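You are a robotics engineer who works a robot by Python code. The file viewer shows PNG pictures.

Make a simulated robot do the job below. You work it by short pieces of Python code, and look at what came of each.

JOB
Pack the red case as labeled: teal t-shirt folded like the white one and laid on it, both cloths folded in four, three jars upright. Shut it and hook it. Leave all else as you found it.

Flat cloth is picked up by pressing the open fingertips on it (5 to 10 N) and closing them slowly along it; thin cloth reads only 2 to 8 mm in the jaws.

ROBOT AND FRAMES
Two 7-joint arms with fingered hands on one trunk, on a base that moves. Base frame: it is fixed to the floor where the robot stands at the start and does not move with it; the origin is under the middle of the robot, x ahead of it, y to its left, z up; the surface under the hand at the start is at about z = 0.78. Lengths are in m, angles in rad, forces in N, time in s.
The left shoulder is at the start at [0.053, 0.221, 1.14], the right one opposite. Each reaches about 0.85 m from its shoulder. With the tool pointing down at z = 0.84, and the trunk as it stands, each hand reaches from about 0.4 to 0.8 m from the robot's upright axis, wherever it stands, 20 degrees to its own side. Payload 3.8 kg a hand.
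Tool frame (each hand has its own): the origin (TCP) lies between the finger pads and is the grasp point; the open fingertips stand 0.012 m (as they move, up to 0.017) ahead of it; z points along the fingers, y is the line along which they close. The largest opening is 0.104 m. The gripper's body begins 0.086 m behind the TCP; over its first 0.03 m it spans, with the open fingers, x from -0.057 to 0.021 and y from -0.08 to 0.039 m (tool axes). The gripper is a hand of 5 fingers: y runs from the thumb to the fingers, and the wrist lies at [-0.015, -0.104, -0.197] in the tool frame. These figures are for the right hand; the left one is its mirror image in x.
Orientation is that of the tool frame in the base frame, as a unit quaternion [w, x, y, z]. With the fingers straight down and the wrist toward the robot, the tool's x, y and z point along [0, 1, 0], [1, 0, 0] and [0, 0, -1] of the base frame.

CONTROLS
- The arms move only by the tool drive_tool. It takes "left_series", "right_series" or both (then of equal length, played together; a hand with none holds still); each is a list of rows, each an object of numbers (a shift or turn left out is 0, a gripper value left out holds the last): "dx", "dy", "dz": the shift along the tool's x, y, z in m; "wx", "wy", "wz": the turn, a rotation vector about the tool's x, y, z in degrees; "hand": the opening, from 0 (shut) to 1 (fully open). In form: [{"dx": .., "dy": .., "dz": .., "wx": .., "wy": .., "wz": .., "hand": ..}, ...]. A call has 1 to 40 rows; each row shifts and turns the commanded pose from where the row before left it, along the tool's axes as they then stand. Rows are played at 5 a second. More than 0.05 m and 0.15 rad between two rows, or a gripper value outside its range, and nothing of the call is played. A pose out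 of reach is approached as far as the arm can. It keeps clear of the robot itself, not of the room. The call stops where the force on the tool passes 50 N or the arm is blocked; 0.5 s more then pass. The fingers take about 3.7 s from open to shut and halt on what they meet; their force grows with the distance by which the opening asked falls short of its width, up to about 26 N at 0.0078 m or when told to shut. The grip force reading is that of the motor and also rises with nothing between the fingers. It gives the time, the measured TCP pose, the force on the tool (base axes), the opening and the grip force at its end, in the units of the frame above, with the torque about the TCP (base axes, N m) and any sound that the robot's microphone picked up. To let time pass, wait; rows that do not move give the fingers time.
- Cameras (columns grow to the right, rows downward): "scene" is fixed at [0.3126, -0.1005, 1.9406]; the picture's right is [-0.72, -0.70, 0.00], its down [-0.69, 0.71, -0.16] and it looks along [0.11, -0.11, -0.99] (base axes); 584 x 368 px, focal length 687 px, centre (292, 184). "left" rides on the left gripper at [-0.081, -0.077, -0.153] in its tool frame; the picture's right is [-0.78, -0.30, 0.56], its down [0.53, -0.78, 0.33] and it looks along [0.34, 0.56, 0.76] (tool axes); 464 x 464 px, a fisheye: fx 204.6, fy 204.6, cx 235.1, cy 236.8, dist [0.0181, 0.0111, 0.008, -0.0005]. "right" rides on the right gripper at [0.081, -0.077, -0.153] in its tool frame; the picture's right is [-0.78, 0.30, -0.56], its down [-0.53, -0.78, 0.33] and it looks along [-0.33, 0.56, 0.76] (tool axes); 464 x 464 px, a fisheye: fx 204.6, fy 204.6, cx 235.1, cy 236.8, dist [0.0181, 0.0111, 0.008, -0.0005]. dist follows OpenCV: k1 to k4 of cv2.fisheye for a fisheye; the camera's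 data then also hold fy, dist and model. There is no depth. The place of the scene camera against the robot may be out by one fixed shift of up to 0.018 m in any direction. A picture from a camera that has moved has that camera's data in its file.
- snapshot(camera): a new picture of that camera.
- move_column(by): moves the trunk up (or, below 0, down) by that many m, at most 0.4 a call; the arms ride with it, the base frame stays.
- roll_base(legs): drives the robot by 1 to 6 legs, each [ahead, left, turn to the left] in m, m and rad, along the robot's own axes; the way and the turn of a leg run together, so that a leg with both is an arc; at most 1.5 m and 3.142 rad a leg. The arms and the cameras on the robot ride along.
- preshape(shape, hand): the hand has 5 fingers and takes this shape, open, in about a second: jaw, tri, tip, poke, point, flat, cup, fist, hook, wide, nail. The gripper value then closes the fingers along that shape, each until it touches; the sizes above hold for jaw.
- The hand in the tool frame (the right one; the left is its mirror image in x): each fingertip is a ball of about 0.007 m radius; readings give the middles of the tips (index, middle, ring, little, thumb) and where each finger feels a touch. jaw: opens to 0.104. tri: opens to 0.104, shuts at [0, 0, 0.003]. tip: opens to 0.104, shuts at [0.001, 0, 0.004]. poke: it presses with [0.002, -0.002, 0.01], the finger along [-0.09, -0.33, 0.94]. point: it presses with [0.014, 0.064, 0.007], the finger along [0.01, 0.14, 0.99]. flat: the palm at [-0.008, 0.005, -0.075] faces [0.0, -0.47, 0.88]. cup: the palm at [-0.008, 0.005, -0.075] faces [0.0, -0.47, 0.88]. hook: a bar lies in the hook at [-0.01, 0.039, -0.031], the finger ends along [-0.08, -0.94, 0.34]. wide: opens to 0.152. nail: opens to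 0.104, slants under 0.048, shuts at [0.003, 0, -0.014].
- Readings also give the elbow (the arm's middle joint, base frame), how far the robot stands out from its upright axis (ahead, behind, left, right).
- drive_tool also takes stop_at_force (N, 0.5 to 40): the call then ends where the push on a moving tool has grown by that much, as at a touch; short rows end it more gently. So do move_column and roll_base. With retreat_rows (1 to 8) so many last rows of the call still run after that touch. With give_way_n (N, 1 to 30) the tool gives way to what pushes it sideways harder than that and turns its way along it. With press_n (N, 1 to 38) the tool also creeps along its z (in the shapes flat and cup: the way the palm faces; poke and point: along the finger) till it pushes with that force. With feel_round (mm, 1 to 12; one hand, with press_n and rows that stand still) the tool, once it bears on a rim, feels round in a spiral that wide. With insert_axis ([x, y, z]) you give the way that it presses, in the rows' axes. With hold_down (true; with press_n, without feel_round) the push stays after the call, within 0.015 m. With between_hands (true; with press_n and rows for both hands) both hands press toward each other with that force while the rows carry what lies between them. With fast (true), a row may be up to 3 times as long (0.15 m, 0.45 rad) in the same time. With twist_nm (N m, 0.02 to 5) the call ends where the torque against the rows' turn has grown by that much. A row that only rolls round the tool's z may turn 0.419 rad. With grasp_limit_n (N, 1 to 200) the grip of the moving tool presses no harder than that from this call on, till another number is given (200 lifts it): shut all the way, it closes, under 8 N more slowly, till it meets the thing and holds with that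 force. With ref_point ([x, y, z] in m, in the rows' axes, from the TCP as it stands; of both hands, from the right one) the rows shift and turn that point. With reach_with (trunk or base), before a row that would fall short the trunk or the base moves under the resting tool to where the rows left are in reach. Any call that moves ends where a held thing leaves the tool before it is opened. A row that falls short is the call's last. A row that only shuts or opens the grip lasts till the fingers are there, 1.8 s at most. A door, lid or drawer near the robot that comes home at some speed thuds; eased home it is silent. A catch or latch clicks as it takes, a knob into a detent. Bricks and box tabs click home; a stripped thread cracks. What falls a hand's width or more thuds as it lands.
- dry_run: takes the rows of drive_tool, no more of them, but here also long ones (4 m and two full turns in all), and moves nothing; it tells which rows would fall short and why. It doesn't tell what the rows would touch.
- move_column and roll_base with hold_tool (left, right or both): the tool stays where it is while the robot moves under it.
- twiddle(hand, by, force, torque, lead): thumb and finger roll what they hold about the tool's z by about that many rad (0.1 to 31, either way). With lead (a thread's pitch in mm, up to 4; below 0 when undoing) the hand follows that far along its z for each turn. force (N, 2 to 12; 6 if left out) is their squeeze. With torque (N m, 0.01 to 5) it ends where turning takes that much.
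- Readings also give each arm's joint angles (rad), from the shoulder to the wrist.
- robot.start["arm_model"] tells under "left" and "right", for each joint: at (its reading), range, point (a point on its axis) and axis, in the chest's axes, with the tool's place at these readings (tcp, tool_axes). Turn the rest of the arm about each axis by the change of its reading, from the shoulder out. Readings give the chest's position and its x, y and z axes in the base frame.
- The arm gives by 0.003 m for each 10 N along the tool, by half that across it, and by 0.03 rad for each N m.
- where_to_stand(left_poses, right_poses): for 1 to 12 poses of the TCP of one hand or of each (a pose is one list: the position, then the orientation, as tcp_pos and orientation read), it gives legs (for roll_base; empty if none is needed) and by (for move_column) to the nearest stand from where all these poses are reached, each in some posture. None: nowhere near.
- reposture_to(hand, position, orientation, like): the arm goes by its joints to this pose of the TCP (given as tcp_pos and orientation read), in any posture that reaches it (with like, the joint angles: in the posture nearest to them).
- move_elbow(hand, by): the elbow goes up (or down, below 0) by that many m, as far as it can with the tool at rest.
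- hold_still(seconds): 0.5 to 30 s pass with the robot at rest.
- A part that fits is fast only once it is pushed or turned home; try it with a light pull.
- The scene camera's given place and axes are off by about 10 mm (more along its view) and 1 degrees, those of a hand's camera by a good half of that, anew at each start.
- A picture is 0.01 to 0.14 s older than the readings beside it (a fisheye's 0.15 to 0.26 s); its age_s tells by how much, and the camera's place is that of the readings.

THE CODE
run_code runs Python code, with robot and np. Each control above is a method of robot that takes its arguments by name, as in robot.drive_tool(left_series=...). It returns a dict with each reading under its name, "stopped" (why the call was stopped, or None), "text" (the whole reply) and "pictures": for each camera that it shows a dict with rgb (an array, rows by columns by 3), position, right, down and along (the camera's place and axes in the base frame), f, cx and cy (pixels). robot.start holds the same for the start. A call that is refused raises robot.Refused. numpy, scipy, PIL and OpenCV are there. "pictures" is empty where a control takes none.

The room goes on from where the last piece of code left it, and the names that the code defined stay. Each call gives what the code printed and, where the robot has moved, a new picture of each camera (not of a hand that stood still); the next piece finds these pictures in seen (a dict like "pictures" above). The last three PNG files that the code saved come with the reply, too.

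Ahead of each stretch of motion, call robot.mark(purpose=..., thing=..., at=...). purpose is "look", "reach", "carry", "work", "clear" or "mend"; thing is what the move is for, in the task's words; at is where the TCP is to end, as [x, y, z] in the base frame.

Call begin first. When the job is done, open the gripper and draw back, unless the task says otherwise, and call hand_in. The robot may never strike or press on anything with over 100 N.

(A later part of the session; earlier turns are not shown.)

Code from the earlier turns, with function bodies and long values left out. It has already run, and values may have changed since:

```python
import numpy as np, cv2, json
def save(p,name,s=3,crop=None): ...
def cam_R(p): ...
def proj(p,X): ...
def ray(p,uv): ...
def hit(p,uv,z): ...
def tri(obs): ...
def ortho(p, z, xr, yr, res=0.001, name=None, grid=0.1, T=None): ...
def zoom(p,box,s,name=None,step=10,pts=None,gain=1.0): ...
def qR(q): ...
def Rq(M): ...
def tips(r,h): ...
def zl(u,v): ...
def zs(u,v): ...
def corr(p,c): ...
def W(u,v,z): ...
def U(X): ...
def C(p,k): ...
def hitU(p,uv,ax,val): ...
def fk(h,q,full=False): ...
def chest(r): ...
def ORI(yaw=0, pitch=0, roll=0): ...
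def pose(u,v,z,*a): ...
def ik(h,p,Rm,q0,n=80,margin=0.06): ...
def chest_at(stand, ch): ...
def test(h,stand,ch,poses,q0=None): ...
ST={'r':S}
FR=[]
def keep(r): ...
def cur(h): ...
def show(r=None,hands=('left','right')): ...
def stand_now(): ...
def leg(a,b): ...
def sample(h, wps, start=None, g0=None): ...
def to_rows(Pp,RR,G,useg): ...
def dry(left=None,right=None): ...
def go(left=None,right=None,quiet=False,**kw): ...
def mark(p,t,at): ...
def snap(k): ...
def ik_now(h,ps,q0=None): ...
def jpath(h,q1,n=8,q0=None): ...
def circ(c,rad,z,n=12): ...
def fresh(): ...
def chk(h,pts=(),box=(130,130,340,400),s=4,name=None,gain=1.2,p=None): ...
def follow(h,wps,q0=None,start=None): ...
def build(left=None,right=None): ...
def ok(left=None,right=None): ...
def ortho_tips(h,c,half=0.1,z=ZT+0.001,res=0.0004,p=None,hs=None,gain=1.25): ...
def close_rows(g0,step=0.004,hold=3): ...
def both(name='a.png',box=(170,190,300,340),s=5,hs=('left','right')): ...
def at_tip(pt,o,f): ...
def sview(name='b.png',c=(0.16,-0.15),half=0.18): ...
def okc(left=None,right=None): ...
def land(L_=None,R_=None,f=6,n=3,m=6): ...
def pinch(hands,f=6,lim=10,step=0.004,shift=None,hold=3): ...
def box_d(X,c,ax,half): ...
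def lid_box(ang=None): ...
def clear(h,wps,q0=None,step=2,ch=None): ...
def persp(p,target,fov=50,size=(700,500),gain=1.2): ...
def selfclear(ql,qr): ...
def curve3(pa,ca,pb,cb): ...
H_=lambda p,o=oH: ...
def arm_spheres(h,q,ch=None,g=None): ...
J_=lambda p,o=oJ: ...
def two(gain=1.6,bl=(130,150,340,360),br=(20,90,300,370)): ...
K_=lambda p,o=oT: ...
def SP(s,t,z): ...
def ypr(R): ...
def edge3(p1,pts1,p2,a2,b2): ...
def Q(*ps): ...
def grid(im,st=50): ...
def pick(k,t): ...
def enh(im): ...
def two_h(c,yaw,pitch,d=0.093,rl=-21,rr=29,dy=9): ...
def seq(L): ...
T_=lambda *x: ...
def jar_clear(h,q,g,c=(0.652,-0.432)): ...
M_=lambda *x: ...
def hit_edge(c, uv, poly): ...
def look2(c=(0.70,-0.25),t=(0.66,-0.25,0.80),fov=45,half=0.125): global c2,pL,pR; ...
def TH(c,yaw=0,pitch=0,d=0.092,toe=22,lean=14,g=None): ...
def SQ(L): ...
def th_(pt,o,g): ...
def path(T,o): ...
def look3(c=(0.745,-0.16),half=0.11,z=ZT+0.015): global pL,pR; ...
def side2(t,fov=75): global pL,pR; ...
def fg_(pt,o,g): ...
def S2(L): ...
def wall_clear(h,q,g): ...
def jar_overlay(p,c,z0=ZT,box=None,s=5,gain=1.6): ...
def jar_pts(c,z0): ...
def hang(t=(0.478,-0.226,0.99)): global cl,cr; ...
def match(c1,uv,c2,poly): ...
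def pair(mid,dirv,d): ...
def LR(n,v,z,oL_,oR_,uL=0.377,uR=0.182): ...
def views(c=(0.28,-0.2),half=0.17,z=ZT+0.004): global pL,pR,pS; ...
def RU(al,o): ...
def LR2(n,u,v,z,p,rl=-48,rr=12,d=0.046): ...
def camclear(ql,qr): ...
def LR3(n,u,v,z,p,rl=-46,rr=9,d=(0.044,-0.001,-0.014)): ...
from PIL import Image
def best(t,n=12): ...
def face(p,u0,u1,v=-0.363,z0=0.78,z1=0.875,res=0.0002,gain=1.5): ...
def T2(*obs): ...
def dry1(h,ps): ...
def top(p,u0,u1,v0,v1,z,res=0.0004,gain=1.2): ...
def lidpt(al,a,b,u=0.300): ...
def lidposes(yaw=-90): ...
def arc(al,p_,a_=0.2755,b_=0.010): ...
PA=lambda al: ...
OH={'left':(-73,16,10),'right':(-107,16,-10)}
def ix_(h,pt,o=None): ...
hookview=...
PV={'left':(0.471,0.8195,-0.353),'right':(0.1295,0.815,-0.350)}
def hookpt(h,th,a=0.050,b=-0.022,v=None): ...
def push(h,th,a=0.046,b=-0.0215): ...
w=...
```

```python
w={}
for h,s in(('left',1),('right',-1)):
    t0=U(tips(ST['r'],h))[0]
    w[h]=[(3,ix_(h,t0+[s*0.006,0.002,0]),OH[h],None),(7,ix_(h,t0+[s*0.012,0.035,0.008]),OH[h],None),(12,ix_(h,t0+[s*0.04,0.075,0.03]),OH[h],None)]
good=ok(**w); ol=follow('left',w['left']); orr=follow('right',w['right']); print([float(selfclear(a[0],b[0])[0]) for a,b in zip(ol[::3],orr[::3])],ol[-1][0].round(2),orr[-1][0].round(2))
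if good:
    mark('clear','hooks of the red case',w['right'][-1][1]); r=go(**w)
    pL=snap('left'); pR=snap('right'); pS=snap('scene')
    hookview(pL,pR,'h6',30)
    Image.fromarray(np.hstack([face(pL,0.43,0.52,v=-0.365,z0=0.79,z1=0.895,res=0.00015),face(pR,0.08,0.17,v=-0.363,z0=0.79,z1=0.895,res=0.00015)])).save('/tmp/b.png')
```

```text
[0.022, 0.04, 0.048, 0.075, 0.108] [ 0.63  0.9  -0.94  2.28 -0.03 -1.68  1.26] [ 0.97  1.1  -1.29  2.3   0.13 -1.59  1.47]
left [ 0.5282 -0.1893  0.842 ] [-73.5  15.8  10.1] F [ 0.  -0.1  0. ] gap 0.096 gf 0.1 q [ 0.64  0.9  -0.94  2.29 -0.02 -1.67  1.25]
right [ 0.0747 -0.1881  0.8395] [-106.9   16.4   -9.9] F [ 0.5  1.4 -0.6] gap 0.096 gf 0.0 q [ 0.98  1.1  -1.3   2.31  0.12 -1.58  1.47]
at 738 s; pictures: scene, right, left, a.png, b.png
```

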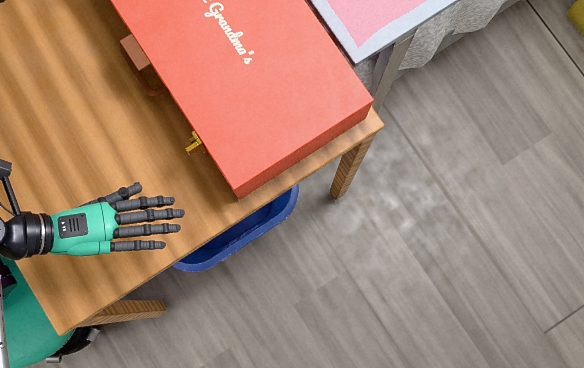

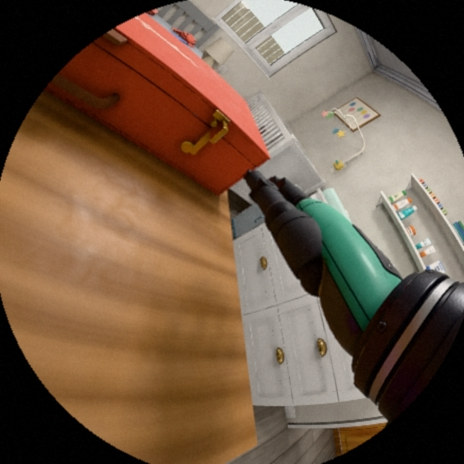

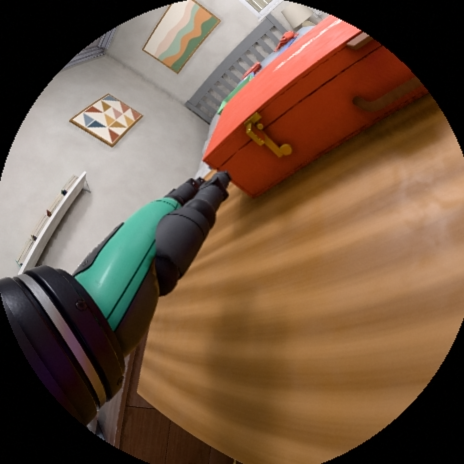

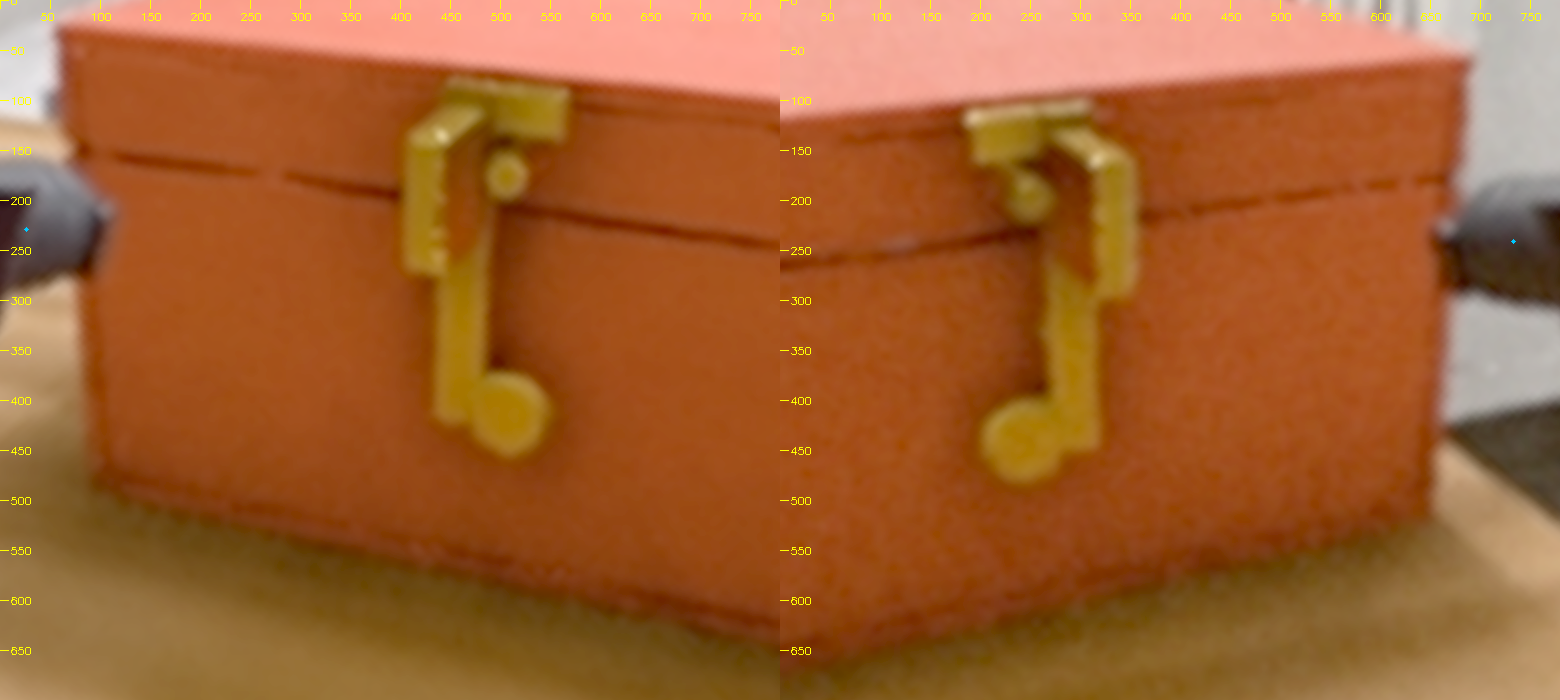

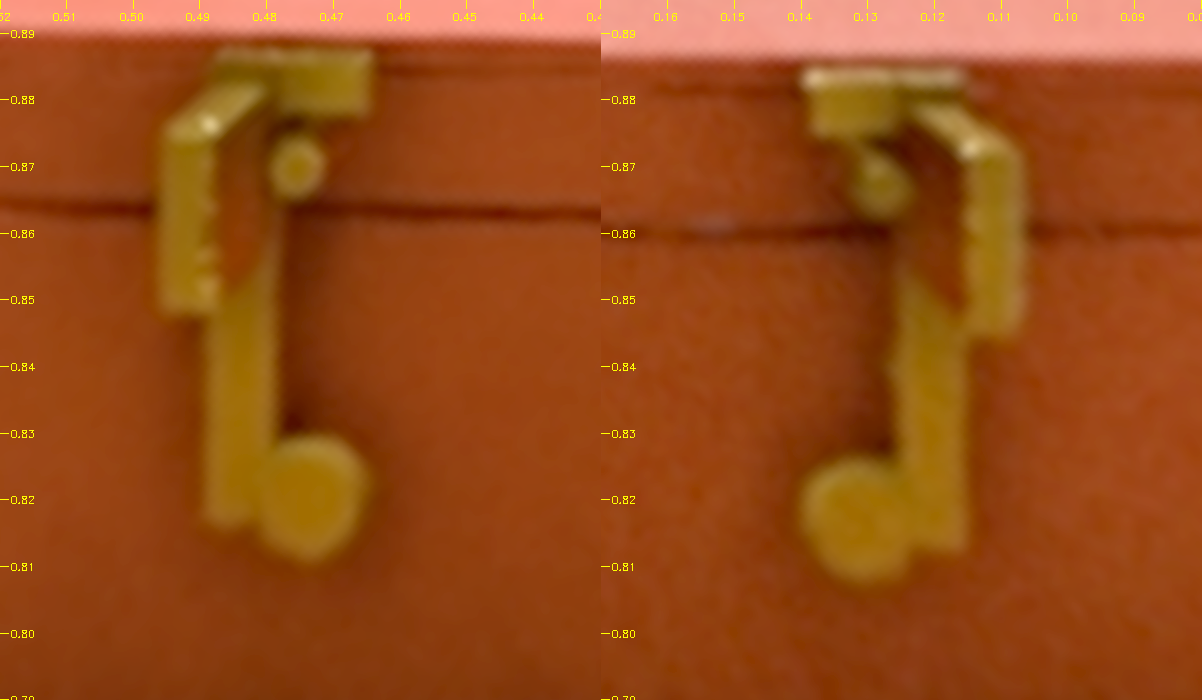

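```python
w={'left':[(10,(0.60,-0.175,0.96),(-80,8,0),None)],'right':[(10,(0.01,-0.175,0.96),(-100,8,0),None)]}
good=ok(**w); ol=follow('left',w['left']); orr=follow('right',w['right']); print(ol[-1][0].round(2),orr[-1][0].round(2),max(x[1] for x in ol+orr))
if good:
    mark('clear','red case',w['right'][-1][1]); r=go(**w)
    pL=snap('left'); pR=snap('right'); pS=snap('scene')
    s0=[f for f in FR if f[0]=='scene'][0][1]['rgb']
    Image.fromarray(cv2.resize(np.hstack([s0,pS['rgb']]),None,fx=1.4,fy=1.4,interpolation=cv2.INTER_CUBIC)).save('/tmp/a.png')
    a,_=persp(pL,(0.38,-0.40,0.84),fov=75,size=(780,560),gain=1.4); b,_=persp(pR,(0.22,-0.40,0.84),fov=75,size=(780,560),gain=1.4)
    Image.fromarray(np.hstack([a,b])).save('/tmp/b.png')
```

```text
[ 0.63  1.51 -0.47  2.43  0.84 -1.25  1.16] [ 1.17  1.61 -1.03  2.41  0.88 -1.15  1.14] 1.0843669356575808e-05
left [ 0.5991 -0.1753  0.9599] [-80.    8.1  -0.1] F [ 0.7  0.1 -0.8] gap 0.096 gf 0.1 q [ 0.64  1.51 -0.49  2.43  0.83 -1.25  1.17]
right [ 0.0098 -0.1755  0.96  ] [-99.6   7.8  -0.2] F [ 0.3  0.8 -0.5] gap 0.096 gf 0.2 q [ 1.14  1.6  -1.    2.41  0.88 -1.16  1.13]
at 741 s; pictures: scene, right, left, a.png, b.png
```

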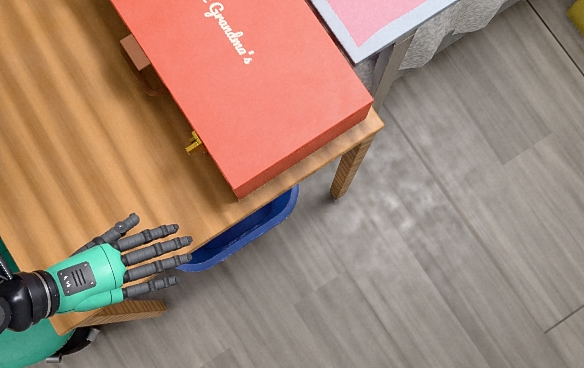

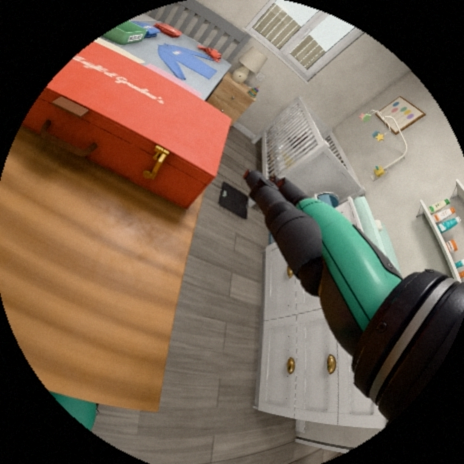

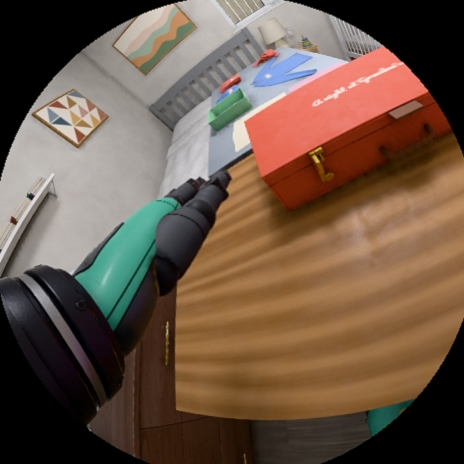

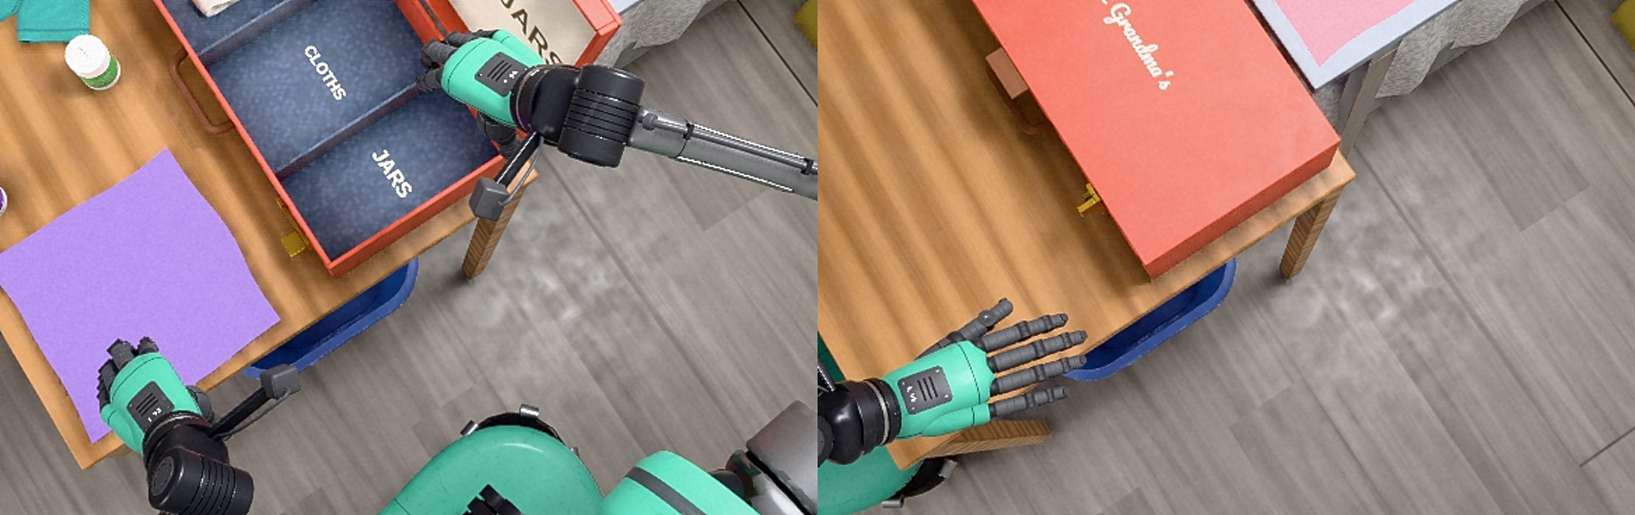

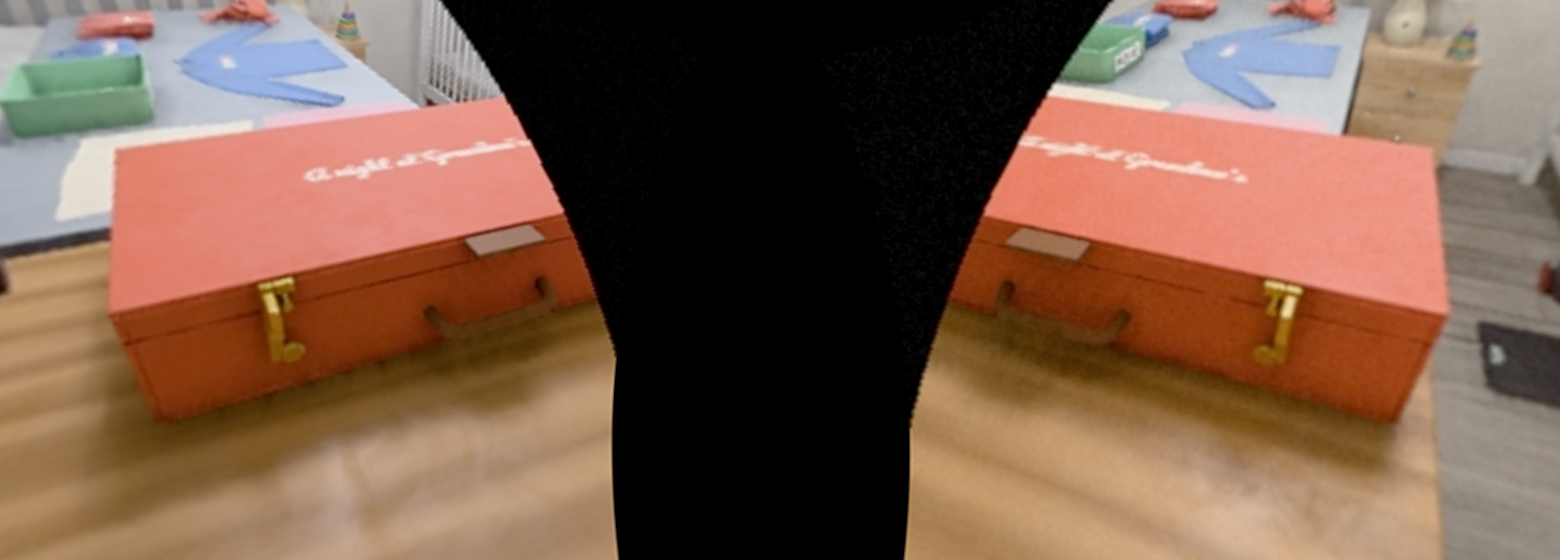

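Request:
hand_in()

```text
Handed in.
```

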